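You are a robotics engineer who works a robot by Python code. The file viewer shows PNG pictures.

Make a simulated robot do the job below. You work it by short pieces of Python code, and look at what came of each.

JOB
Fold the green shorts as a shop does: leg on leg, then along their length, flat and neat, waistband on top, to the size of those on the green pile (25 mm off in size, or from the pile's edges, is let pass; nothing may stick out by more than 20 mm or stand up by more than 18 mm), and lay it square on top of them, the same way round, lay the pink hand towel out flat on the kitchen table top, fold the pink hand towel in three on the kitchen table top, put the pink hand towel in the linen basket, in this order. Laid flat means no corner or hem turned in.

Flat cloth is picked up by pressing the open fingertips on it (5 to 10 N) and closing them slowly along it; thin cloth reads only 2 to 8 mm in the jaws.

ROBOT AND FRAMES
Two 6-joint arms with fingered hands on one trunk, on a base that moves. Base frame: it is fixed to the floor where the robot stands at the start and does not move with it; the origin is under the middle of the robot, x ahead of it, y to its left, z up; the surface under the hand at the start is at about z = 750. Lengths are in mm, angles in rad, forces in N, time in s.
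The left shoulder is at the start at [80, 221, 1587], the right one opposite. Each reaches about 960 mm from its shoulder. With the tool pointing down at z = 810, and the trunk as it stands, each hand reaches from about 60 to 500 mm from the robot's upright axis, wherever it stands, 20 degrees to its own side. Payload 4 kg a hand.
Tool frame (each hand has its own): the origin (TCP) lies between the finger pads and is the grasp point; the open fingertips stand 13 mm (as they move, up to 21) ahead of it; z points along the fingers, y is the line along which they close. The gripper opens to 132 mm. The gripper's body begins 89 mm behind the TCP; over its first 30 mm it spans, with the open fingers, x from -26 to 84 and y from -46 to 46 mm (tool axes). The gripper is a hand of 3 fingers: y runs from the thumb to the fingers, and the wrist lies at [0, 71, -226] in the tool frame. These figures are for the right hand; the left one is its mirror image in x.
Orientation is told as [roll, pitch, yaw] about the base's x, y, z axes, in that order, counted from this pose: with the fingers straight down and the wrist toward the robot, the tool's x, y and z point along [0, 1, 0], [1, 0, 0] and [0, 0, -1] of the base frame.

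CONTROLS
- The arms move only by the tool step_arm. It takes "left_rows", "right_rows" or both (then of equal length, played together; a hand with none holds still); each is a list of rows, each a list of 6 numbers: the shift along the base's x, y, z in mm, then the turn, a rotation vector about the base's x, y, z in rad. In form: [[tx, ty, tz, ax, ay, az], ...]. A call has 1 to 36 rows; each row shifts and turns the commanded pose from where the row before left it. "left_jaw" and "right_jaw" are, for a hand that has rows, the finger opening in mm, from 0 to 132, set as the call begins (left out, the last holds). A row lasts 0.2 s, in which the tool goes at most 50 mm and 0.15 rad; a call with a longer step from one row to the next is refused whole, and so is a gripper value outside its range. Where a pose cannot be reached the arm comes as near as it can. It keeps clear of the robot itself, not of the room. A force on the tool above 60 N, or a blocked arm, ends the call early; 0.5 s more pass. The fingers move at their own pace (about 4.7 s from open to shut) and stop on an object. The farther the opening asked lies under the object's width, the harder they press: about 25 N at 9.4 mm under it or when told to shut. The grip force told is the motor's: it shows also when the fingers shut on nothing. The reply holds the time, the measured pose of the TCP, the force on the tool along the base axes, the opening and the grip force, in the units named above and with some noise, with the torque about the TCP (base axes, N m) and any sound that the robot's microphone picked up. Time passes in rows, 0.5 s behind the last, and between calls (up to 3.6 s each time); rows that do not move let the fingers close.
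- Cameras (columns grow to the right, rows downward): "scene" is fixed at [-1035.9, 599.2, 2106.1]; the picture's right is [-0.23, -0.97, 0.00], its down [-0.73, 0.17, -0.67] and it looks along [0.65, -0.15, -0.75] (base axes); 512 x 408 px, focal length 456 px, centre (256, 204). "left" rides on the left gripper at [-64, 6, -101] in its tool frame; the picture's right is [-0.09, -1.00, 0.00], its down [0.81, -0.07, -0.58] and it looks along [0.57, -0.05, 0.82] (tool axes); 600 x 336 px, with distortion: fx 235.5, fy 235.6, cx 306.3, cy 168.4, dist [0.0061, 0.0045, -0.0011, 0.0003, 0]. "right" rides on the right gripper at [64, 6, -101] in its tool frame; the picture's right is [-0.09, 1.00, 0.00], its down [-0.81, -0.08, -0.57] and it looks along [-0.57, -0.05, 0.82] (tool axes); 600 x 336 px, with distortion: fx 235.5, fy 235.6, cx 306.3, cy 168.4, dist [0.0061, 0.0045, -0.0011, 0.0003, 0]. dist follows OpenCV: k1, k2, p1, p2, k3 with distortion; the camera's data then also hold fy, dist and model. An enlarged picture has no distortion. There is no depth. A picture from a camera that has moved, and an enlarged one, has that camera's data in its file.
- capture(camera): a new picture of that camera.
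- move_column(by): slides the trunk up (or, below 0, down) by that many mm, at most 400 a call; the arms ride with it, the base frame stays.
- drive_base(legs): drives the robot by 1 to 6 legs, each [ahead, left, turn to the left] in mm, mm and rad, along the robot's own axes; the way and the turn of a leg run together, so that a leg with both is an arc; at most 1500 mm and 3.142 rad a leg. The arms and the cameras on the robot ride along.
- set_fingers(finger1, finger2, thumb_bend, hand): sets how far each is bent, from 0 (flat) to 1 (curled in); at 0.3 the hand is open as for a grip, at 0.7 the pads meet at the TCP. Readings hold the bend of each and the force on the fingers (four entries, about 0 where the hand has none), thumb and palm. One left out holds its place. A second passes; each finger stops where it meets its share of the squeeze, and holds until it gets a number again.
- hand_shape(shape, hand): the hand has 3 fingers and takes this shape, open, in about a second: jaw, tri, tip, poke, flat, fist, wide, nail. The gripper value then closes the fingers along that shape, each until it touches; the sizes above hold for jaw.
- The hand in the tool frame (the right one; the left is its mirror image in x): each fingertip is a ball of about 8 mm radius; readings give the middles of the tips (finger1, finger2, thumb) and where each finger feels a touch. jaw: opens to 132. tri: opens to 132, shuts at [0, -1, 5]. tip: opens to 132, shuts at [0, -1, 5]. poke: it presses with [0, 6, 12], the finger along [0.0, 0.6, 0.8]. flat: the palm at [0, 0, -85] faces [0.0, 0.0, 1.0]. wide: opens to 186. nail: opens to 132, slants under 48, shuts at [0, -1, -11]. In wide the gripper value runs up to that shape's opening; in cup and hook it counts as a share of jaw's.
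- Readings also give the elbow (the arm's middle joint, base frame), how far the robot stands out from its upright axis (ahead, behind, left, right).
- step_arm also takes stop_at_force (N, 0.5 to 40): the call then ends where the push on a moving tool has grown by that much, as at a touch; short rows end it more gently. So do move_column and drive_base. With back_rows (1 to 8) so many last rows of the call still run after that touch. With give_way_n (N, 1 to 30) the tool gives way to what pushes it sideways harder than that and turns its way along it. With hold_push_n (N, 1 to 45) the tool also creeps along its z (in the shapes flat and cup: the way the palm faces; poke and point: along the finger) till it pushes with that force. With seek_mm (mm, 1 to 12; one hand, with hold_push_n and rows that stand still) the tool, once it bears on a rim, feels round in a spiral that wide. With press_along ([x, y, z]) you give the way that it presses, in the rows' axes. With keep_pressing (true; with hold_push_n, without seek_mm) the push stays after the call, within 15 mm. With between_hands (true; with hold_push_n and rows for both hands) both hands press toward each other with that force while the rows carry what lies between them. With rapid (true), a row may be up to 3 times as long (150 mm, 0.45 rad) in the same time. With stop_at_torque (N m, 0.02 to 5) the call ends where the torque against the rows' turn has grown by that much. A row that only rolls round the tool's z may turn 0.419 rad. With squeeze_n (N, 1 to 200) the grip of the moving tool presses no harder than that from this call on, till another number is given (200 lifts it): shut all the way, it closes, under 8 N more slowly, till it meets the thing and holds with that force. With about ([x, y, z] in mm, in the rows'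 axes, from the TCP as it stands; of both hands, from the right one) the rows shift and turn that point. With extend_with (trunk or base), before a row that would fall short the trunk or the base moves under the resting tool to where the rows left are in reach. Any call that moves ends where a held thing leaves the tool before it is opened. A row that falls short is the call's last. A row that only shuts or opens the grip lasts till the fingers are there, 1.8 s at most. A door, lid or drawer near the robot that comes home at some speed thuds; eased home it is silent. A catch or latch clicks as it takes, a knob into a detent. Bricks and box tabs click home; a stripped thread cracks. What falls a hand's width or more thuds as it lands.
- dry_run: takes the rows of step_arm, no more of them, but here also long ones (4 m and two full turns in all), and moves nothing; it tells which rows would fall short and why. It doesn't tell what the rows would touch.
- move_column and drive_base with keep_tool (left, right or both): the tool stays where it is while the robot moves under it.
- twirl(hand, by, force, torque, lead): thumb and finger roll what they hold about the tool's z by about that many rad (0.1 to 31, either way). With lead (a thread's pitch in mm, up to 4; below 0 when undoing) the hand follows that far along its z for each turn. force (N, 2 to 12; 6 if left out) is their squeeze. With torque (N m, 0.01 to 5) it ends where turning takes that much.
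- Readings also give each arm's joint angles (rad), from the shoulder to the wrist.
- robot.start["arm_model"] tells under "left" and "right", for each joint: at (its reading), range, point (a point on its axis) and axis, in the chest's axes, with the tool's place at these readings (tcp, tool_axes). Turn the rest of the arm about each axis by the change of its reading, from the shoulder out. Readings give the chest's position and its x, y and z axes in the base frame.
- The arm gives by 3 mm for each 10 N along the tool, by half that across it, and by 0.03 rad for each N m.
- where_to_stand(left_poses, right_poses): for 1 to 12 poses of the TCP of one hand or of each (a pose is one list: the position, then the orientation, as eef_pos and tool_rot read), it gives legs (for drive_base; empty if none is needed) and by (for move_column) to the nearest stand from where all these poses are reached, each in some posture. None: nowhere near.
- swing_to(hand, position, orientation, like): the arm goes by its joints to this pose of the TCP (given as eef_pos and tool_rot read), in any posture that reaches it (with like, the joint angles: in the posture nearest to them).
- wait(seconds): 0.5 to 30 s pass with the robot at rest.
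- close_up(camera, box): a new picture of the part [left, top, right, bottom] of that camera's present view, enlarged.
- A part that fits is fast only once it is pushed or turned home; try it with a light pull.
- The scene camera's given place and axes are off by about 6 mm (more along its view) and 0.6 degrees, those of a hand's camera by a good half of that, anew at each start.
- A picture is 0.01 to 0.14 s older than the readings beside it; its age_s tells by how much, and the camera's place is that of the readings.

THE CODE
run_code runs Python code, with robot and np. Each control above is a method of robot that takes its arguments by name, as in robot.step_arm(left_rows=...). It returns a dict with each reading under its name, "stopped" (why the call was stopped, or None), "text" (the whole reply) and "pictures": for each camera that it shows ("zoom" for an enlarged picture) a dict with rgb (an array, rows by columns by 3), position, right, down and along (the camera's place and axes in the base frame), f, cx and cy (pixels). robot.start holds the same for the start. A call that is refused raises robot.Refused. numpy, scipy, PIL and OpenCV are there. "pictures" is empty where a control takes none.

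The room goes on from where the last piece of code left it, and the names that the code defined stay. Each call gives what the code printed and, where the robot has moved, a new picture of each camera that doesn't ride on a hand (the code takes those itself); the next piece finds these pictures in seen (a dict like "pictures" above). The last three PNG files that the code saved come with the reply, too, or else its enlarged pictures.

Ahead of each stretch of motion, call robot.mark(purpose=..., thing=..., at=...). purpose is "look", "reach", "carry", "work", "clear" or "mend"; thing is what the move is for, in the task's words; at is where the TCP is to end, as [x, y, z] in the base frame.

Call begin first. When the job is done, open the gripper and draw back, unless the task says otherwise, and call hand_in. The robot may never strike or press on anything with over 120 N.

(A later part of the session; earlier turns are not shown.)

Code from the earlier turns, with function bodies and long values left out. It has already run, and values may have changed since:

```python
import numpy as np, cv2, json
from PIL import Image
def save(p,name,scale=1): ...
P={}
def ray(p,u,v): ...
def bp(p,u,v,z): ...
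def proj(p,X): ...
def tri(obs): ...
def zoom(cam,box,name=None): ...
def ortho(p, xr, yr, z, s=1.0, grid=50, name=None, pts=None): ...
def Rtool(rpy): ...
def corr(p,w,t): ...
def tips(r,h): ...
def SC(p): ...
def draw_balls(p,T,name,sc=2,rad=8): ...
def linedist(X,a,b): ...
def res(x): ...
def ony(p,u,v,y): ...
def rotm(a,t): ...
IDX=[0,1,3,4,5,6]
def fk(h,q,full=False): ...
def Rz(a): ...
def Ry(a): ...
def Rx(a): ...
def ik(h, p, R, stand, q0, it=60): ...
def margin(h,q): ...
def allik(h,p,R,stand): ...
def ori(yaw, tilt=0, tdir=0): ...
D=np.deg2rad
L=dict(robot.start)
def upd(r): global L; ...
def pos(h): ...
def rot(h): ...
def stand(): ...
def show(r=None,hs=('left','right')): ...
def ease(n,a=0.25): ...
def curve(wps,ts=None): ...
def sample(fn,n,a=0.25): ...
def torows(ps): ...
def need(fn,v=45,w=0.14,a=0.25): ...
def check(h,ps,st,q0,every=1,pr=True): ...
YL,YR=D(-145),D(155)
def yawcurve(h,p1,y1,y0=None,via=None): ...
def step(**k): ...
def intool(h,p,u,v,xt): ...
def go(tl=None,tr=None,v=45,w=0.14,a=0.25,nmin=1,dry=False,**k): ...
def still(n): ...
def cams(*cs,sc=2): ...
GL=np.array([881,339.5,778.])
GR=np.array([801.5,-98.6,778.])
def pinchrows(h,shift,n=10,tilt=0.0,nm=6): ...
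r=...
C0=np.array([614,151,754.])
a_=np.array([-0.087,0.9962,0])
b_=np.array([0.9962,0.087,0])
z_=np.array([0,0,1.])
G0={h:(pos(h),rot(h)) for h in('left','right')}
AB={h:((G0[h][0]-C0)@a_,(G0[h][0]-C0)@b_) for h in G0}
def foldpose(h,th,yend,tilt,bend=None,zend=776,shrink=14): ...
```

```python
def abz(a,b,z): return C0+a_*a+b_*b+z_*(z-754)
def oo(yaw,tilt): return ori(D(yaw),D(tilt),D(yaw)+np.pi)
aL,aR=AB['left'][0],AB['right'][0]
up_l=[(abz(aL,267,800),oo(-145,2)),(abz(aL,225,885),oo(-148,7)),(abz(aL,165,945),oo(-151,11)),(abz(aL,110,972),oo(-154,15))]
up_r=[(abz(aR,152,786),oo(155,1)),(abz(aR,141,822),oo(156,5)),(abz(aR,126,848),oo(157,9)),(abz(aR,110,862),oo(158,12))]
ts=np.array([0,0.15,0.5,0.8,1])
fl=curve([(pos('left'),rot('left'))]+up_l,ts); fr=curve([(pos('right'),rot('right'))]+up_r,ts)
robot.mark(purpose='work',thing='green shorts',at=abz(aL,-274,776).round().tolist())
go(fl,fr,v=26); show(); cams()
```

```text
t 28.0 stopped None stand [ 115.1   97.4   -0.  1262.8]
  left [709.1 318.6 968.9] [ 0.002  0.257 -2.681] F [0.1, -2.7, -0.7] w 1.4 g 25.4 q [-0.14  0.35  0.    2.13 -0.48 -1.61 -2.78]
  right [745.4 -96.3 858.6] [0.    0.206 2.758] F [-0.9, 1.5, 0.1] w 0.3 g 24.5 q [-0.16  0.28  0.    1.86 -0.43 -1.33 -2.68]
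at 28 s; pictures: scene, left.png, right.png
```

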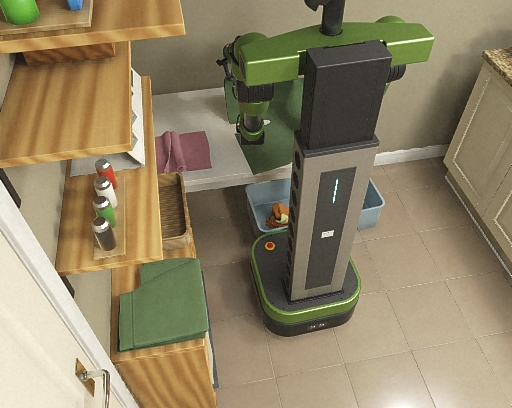

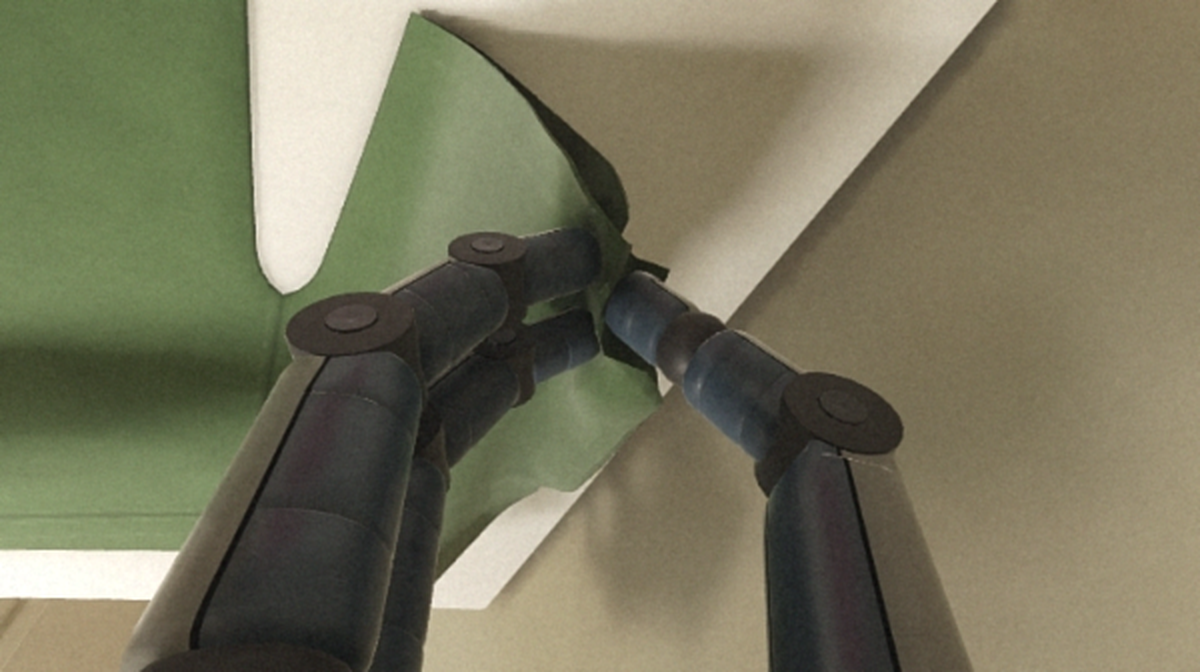

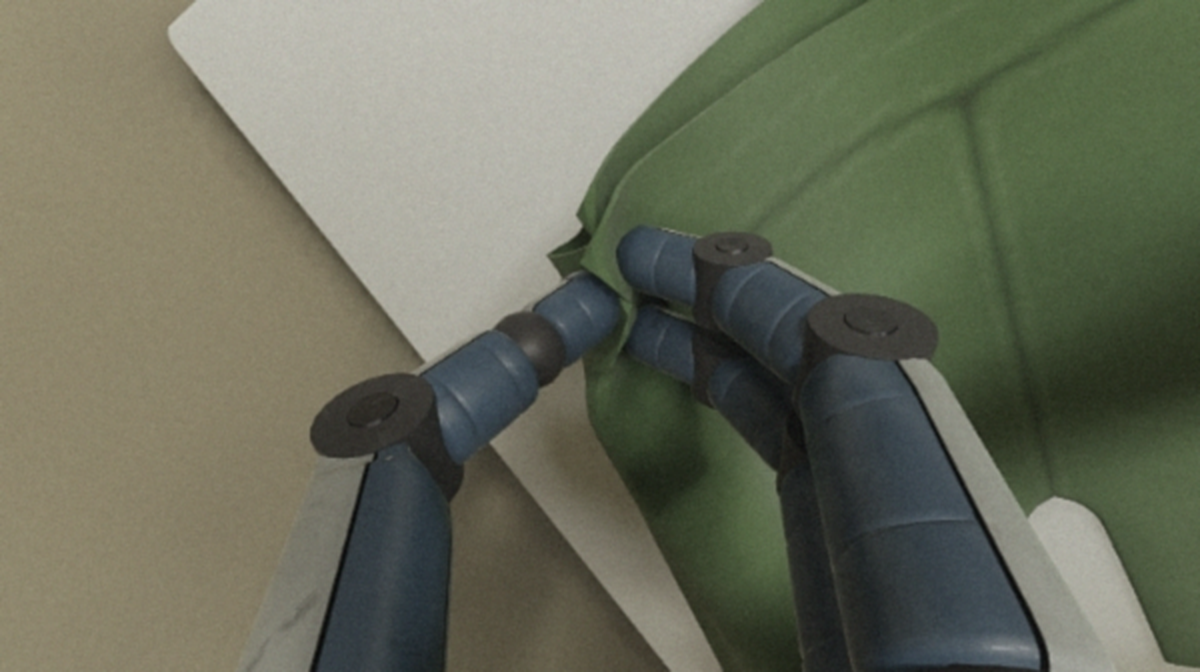

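```python
print('crotch',bp(P['left'],142,147,755).round(),bp(P['right'],528,248,755).round(),'seam',bp(P['right'],483,50,755).round())
r=upd(robot.drive_base(legs=[[-219,-19,0]])); show(); cams()
ortho(P['left'],(200,750),(0,450),756,1.6,name='a.png');ortho(P['right'],(250,800),(-250,200),756,1.6,name='b.png')
Image.fromarray(np.vstack([P['left']['rgb'],P['right']['rgb']]).astype(np.uint8)).resize((900,1008)).save('c.png')
```

```text
crotch [618. 151. 755.] [619. 143. 755.] seam [638. -80. 755.]
t 30.8 stopped None stand [-109.9     78.9     -0.002 1262.8  ]
  left [484.8 300.4 968.6] [ 0.002  0.255 -2.681] F [0.0, -1.9, -0.9] w 1.4 g 24.9 q [-0.14  0.35  0.    2.13 -0.48 -1.61 -2.78]
  right [ 521.  -115.   858.8] [0.    0.206 2.758] F [-0.7, 1.4, 0.7] w 0.3 g 25.1 q [-0.15  0.28  0.    1.86 -0.43 -1.33 -2.68]
at 31 s; pictures: scene, a.png, b.png, c.png
```

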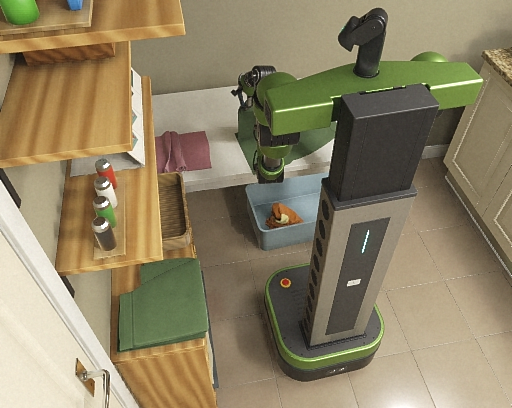

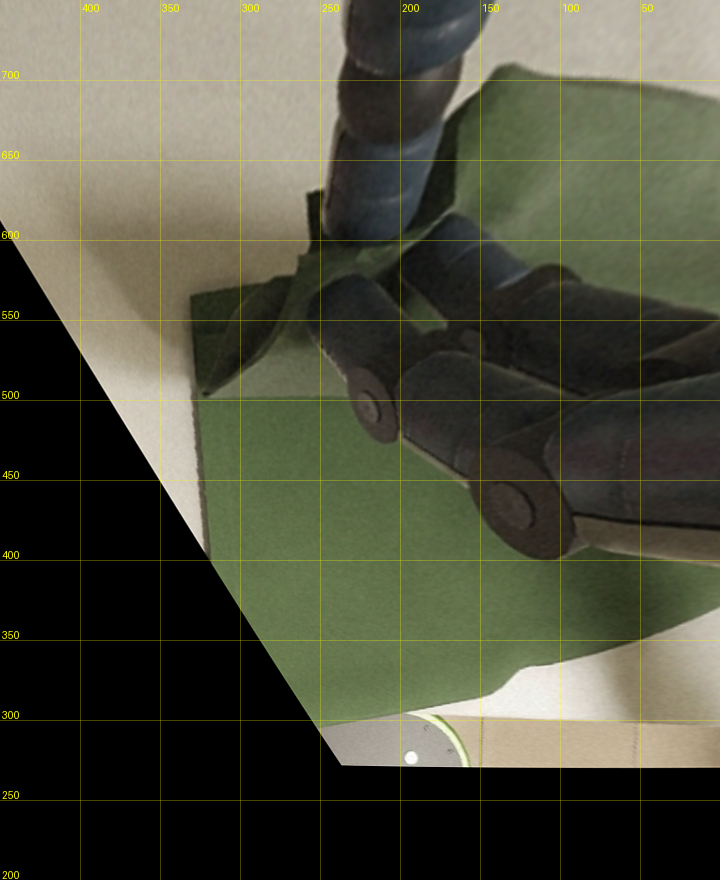

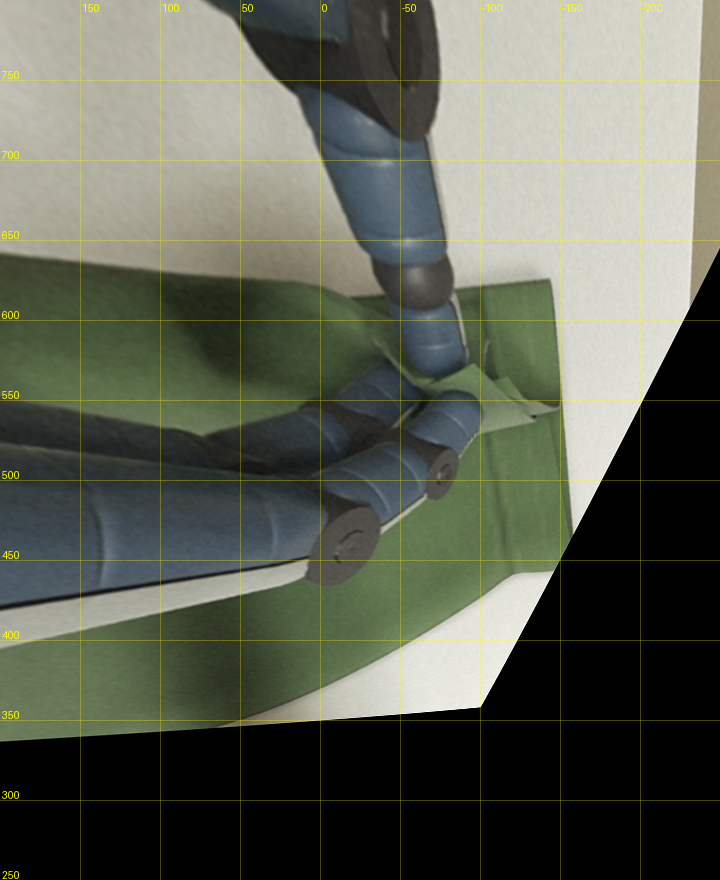

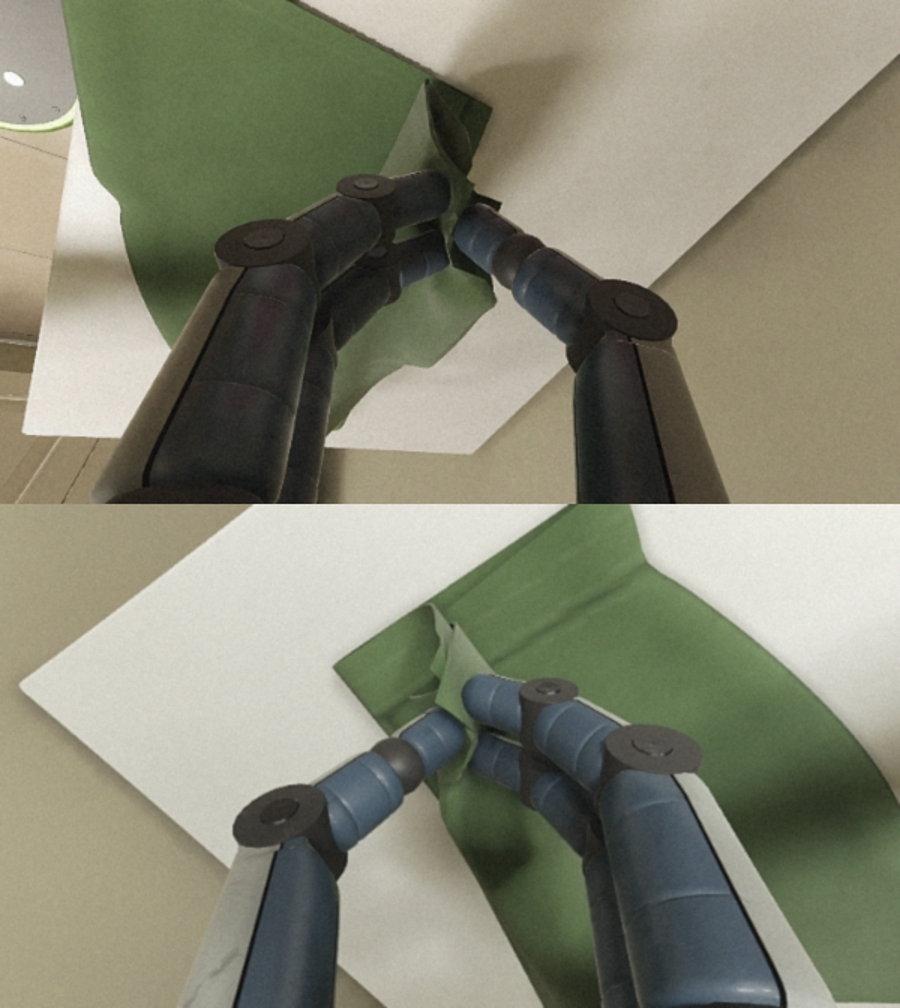

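```python
ZG=zoom('scene',[215,95,300,175]); save(ZG,'a.png',2)
ZH=zoom('left',[230,30,370,170]); save(ZH,'b.png',2)
print(ZG['f'],ZG['cx'],ZG['cy'],proj(SC(ZG),[503,322,757])[0]*2,proj(SC(ZG),[564,334,757])[0]*2)
```

```text
2324.1 248.3 555.9 [327.77182804 481.62024267] [273.60927775 398.47802995]
at 31 s; pictures: a.png, b.png
```

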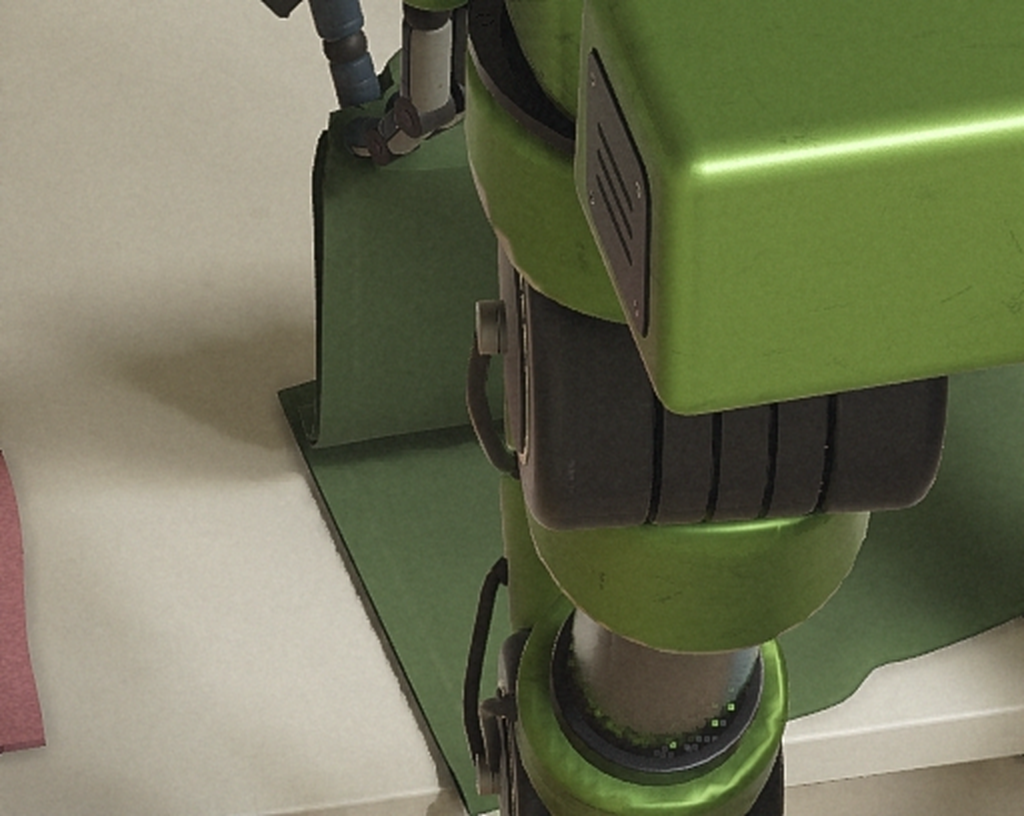

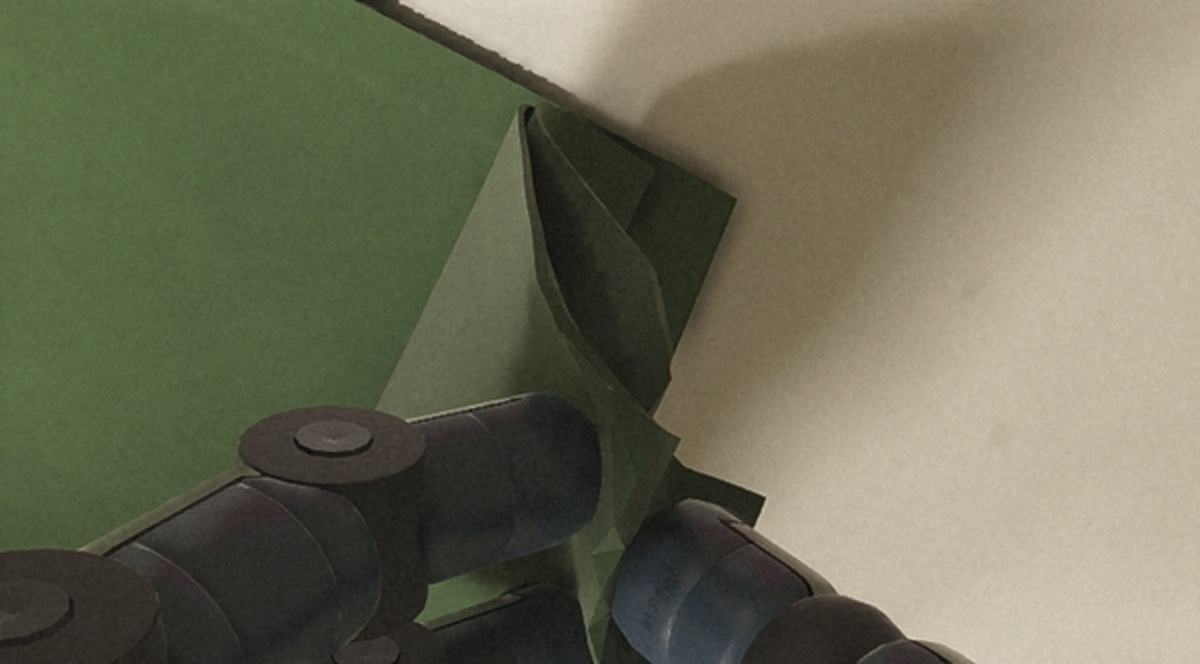

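```python
def ab(p): d=np.array(p)-C0; return np.round([d@a_,d@b_,p[2]-754])
print(ab(pos('left')),ab(pos('right')),'inner corner',bp(ZH,327.5,85,759).round())
robot.mark(purpose='mend',thing='green shorts',at=abz(aL,8,1032).round().tolist())
go([(abz(aL,-60,1008),oo(-154,15)),(abz(aL,8,1032),oo(-154,15))],[(abz(aR,-55,896),oo(158,12)),(abz(aR,8,918),oo(158,12))],v=26); show(); cams()
print(ab(pos('left')),ab(pos('right')))
ortho(P['left'],(350,850),(50,450),756,1.6,name='a.png');ortho(P['right'],(350,850),(-250,150),756,1.6,name='b.png')
Image.fromarray(np.vstack([P['left']['rgb'],P['right']['rgb']]).astype(np.uint8)).resize((900,1008)).save('c.png')
```

```text
[ 160. -116.  215.] [-257. -116.  105.] inner corner [541. 327. 759.]
t 32.9 stopped None stand [-109.9     78.9     -0.002 1262.8  ]
  left [ 607.9  308.7 1031.9] [-0.002  0.263 -2.69 ] F [-0.6, -1.4, -1.5] w 1.0 g 24.7 q [-0.09  0.7   0.    1.73 -0.44 -1.54 -2.79]
  right [ 644.7 -104.9  918.5] [0.002 0.206 2.758] F [-1.2, 1.2, 0.6] w 0.3 g 25.0 q [-0.14  0.65  0.    1.45 -0.42 -1.29 -2.68]
[158.   8. 278.] [-258.    8.  164.]
at 34 s; pictures: scene, a.png, b.png, c.png
```

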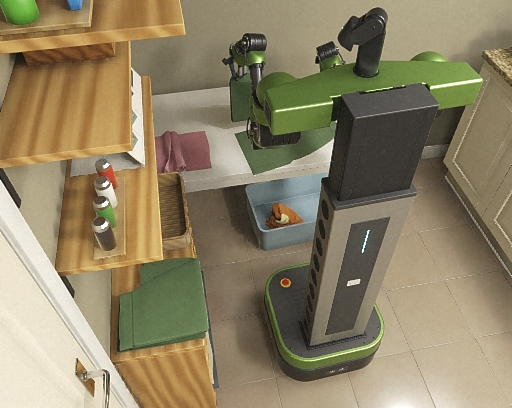

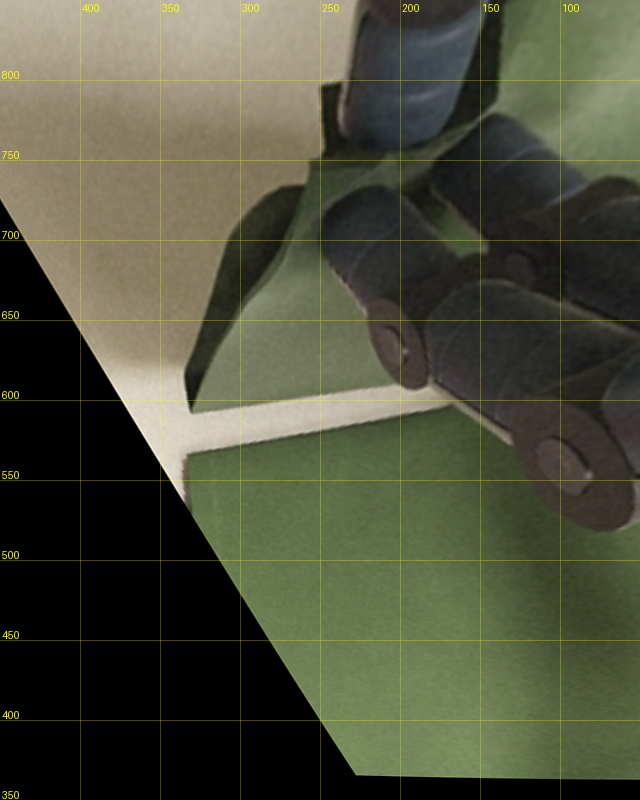

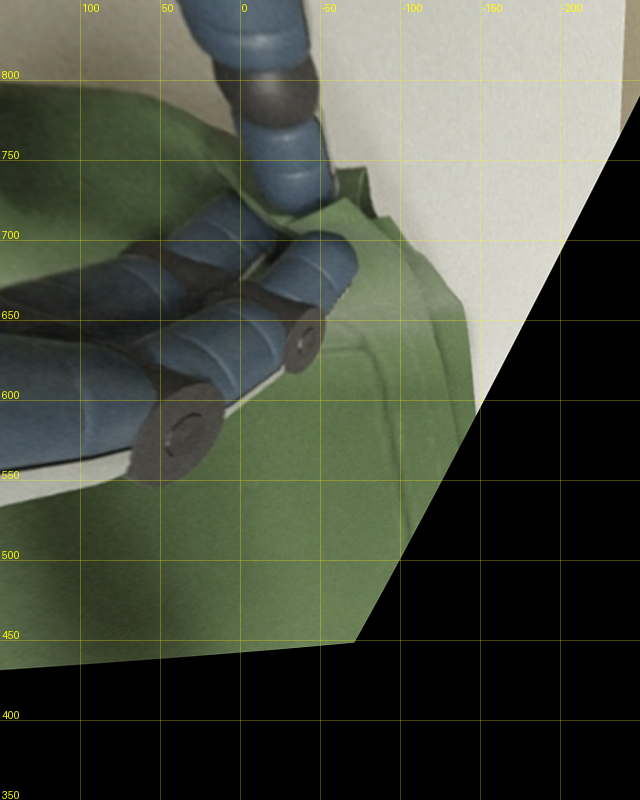

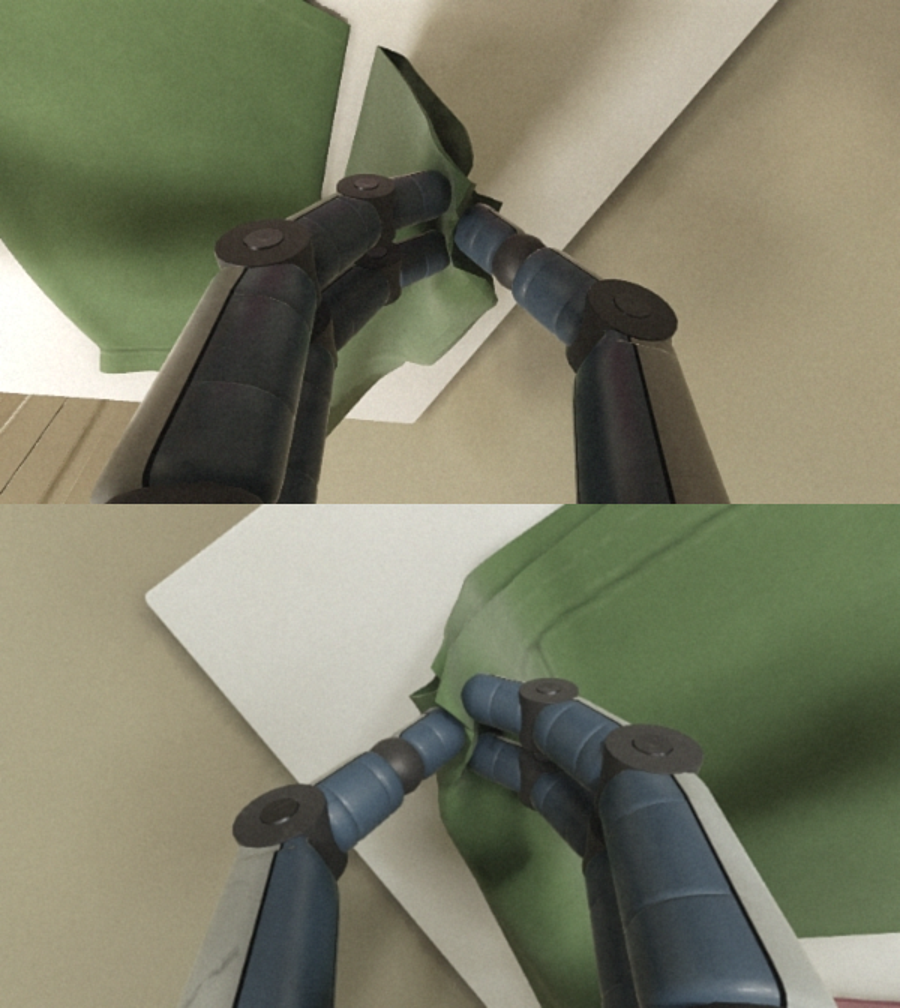

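```python
ts=np.array([0,0.17,0.3,0.53,0.8,1])
wl=[(abz(aL,-40,754+249),oo(-156,18)),(abz(aL,-76,754+214),oo(-158,21)),(abz(aL,-140,754+147),oo(-162,27)),(abz(aL,-213,754+73),oo(-166,34)),(abz(aL,-268,754+24),oo(-168,38))]
wr=[(abz(aR,-20,754+143),oo(159,15)),(abz(aR,-41,754+124),oo(160,18)),(abz(aR,-77,754+90),oo(162,24)),(abz(aR,-120,754+50),oo(164,31)),(abz(aR,-151,754+24),oo(165,35))]
fl=curve([(pos('left'),rot('left'))]+wl,ts); fr=curve([(pos('right'),rot('right'))]+wr,ts)
robot.mark(purpose='work',thing='green shorts',at=abz(aL,-270,778).round().tolist())
go(fl,fr,v=26); show(); cams()
print(ab(pos('left')),ab(pos('right')))
ortho(P['left'],(230,700),(0,400),760,1.8,name='a.png');ortho(P['right'],(300,750),(-220,180),762,1.8,name='b.png')
Image.fromarray(np.vstack([P['left']['rgb'],P['right']['rgb']]).astype(np.uint8)).resize((900,1008)).save('c.png')
```

```text
t 38.4 stopped None stand [-109.8     78.9     -0.002 1262.8  ]
  left [333.6 285.1 778.6] [ 0.007  0.658 -2.929] F [2.3, -2.9, -0.7] w 1.0 g 25.1 q [-0.31 -0.54  0.    2.2  -1.04 -0.6  -2.07]
  right [ 485.3 -118.6  778.3] [0.    0.611 2.878] F [-1.5, 1.7, 2.1] w 0.7 g 25.0 q [-0.21 -0.1   0.    1.89 -0.78 -0.66 -2.35]
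[ 158. -268.   25.] [-257. -152.   24.]
at 38 s; pictures: scene, a.png, b.png, c.png
```

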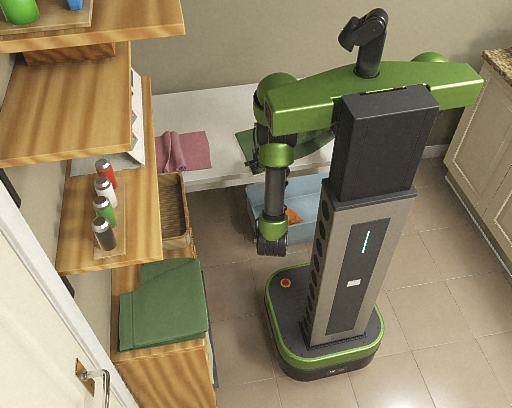

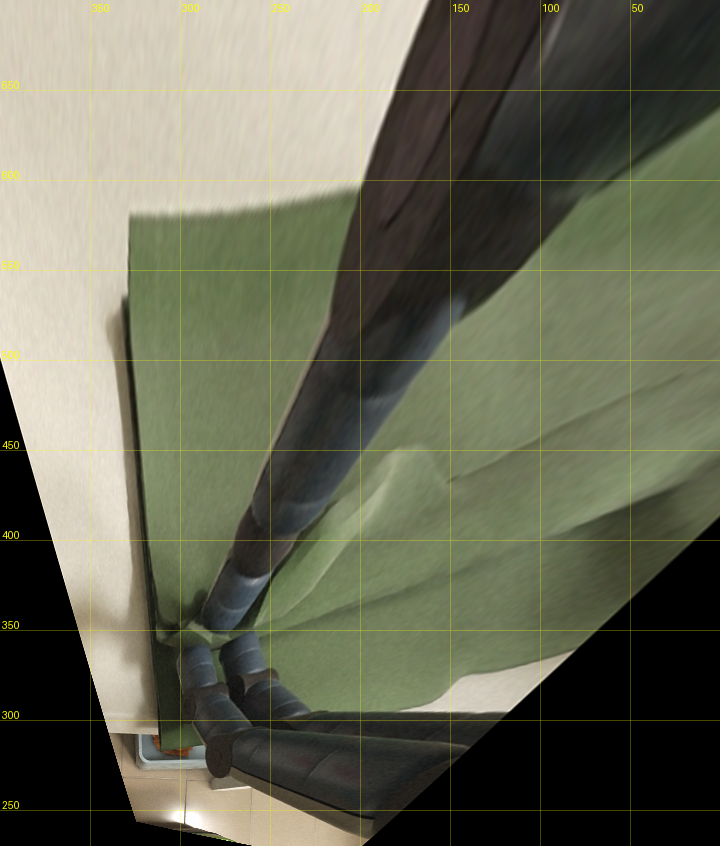

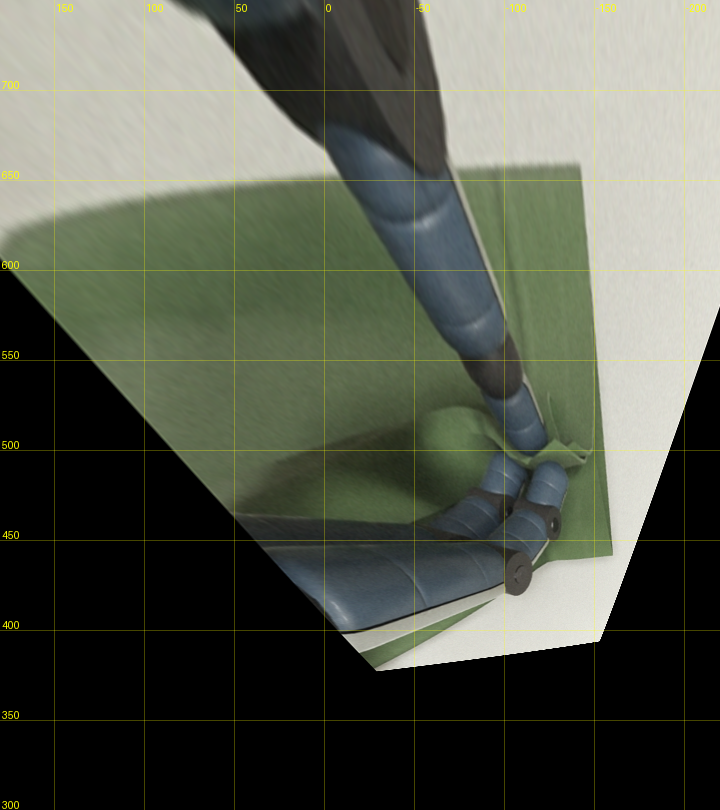

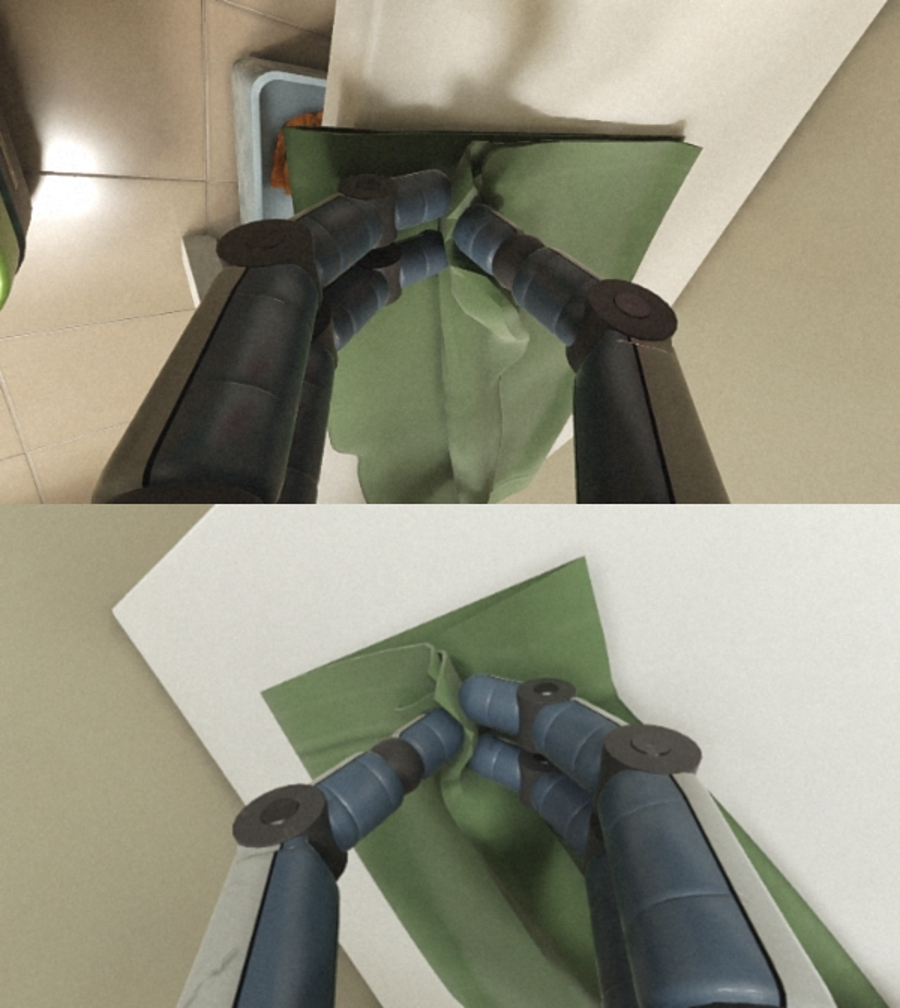

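```python
ZH=zoom('left',[200,80,420,336]); save(ZH,'a.png',2)
ZI=zoom('right',[160,60,420,336]); save(ZI,'b.png',2)
ZG=zoom('scene',[225,110,345,185]); save(ZG,'c.png',2)
```

```text
at 38 s; pictures: a.png, b.png, c.png
```

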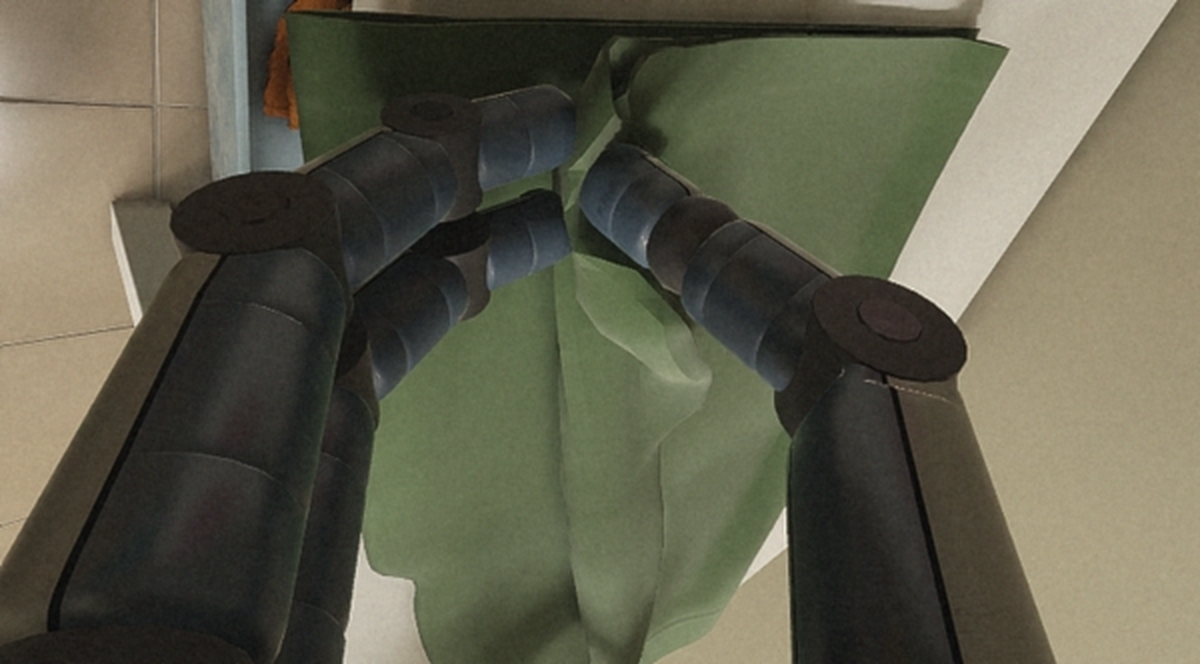

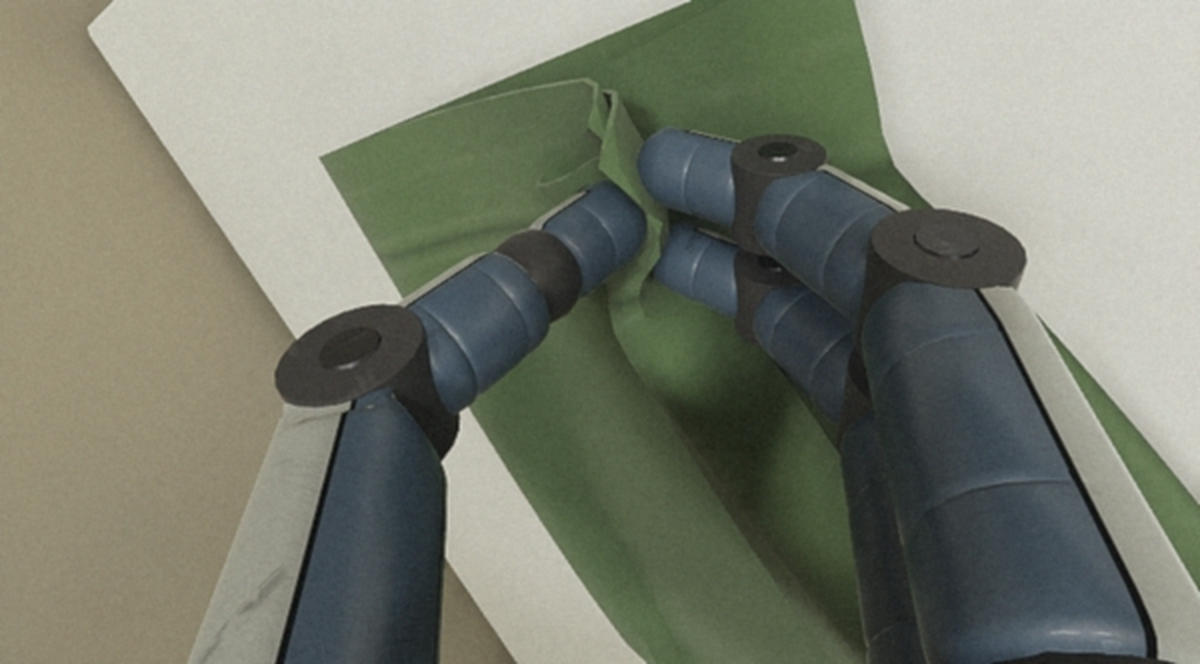

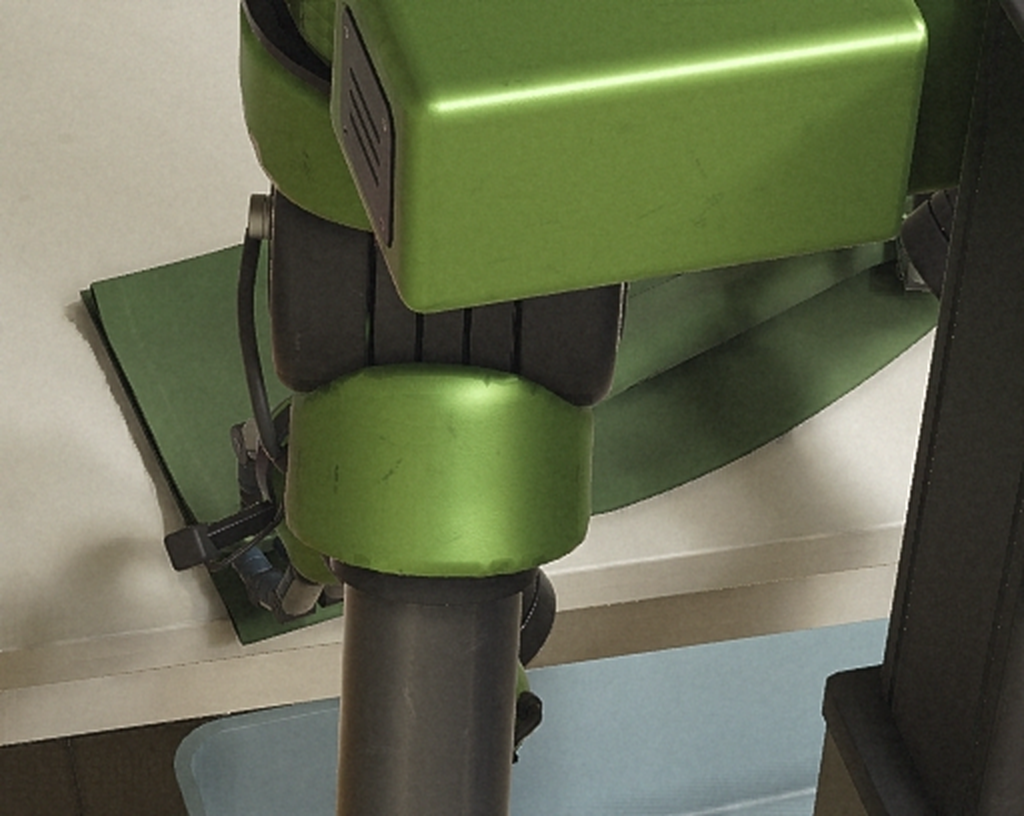

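```python
def rel(vs): return [list(map(float,np.r_[v,0,0,0])) for v in vs]
vs=[-b_*1.5+z_*1.0,z_*2-b_*1,z_*2,z_*2,z_*1.5,-b_*6,-b_*10,-b_*12,-b_*12+z_*1,-b_*12+z_*4,-b_*12+z_*8,-b_*8+z_*10,-b_*4+z_*8]
robot.mark(purpose='clear',thing='green shorts',at=(pos('left')+sum(vs)).round().tolist())
print(robot.dry_run(left_rows=rel(vs),right_rows=rel(vs))['text'][:200])
step(left_rows=rel(vs),right_rows=rel(vs),left_jaw=28,right_jaw=28); show(); cams()
```

```text
every row is in reach
left fingertips at the last pose, as now bent (base frame): [[249.0, 289.0, 809.0], [255.0, 266.0, 809.0], [264.0, 280.0, 820.0]]
right fingertips at the last pose, as now bent (
t 42.5 stopped None stand [-109.9     78.9     -0.002 1262.8  ]
  left [255.  278.4 817.7] [ 0.005  0.658 -2.93 ] F [1.4, -1.2, -1.2] w 27.2 g 0.0 q [-0.58 -0.75  0.    2.4  -1.2  -0.84 -1.88]
  right [ 407.5 -126.1  817.2] [0.    0.613 2.876] F [-1.2, -0.1, 1.7] w 28.6 g 0.0 q [-0.24 -0.29  0.    2.17 -0.74 -0.76 -2.41]
at 42 s; pictures: scene, left.png, right.png
```

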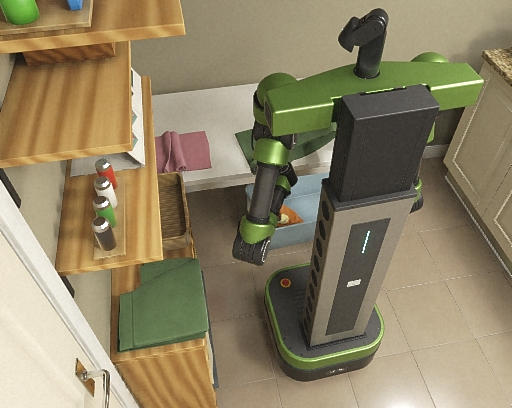

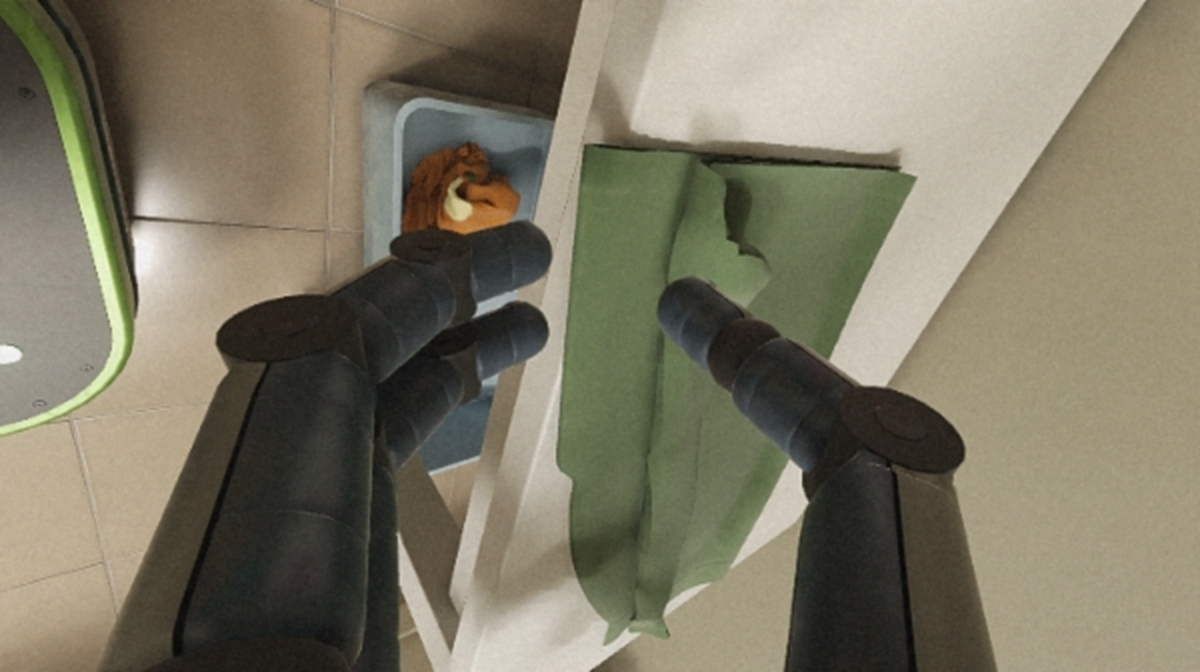

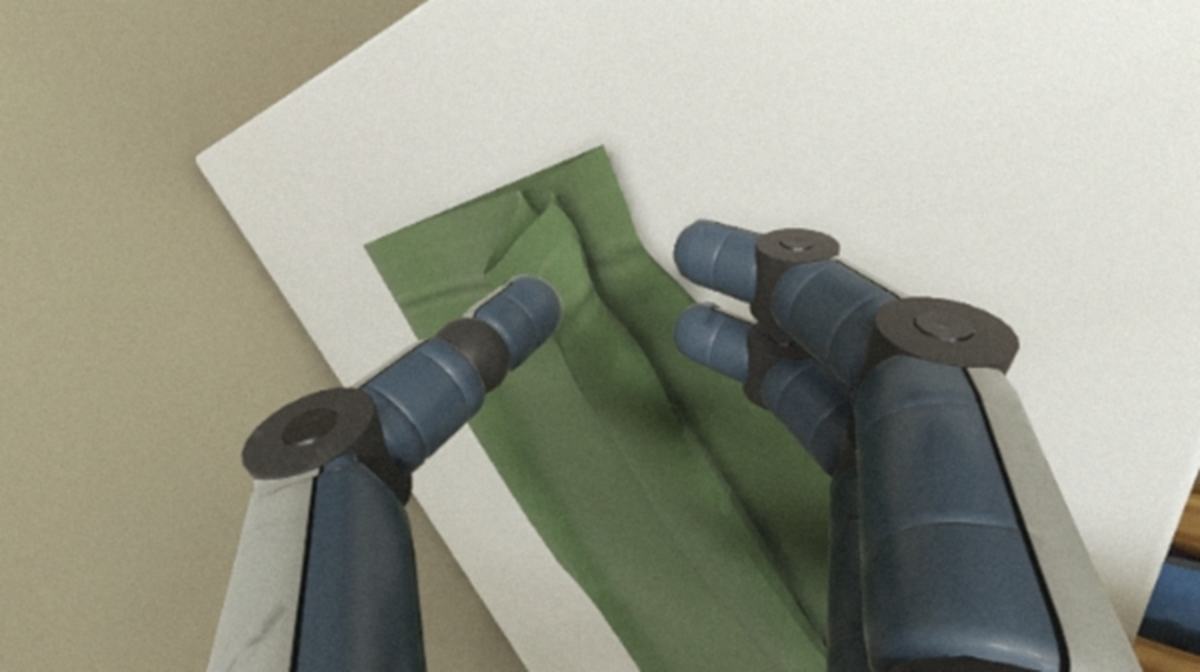

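```python
ortho(P['left'],(230,700),(-50,400),765,1.8,name='a.png');ortho(P['right'],(280,700),(-220,250),765,1.8,name='b.png')
ZG=zoom('scene',[225,110,345,185]); save(ZG,'c.png',2)
for cz in(1262,1400,1500):
  for h,p,yaw in(('left',[470,190,772],-90),('left',[300,170,772],-90),('right',[540,10,772],90),('right',[360,0,772],90),('left',[590,135,766],-90),('right',[365,115,766],-90)):
    s=[x for x in allik(h,p,ori(D(yaw)),(-110,79,0,cz)) if x[0][5]<0]
    print(cz,h,p,yaw,[(q[IDX].round(2),pts[3].round()) for q,pts in s])
```

```text
1262 left [470, 190, 772] -90 [(array([-0.35,  0.44,  1.41, -0.73, -2.01, -1.49]), array([151., 234., 940.]))]
1262 left [300, 170, 772] -90 []
1262 right [540, 10, 772] 90 [(array([-0.37,  0.7 ,  0.98, -0.68, -1.89, -1.35]), array([219., -44., 999.]))]
1262 right [360, 0, 772] 90 []
1262 left [590, 135, 766] -90 [(array([-0.36,  1.  ,  0.38, -0.64, -1.65, -1.17]), array([ 282.,  181., 1093.]))]
1262 right [365, 115, 766] -90 [(array([-0.44,  0.18,  1.76,  0.62, -1.6 ,  2.14]), array([ 64., -97., 901.]))]
1400 left [470, 190, 772] -90 [(array([-0.35,  0.46,  0.98, -0.65, -1.68, -1.22]), array([ 156.,  232., 1081.]))]
1400 left [300, 170, 772] -90 [(array([-0.55,  0.02,  1.58, -0.62, -1.93, -1.15]), array([   7.,  277., 1027.]))]
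1400 right [540, 10, 772] 90 []
1400 right [360, 0, 772] 90 [(array([-0.5 ,  0.18,  1.38, -0.63, -1.88, -1.17]), array([  60.,  -92., 1038.]))]
1400 left [590, 135, 766] -90 []
1400 right [365, 115, 766] -90 [(array([-0.44,  0.16,  1.39,  0.65, -1.28,  1.9 ]), array([  56., -101., 1036.]))]
1500 left [470, 190, 772] -90 []
1500 left [300, 170, 772] -90 [(array([-0.55,  0.09,  1.2 , -0.58, -1.67, -0.97]), array([  28.,  264., 1130.]))]
1500 right [540, 10, 772] 90 []
1500 right [360, 0, 772] 90 [(array([-0.5 ,  0.27,  0.95, -0.6 , -1.6 , -0.97]), array([  88.,  -77., 1149.]))]
1500 left [590, 135, 766] -90 []
1500 right [365, 115, 766] -90 [(array([-0.44,  0.25,  0.96,  0.75, -1.02,  1.66]), array([  87.,  -86., 1147.]))]
at 42 s; pictures: a.png, b.png, c.png
```

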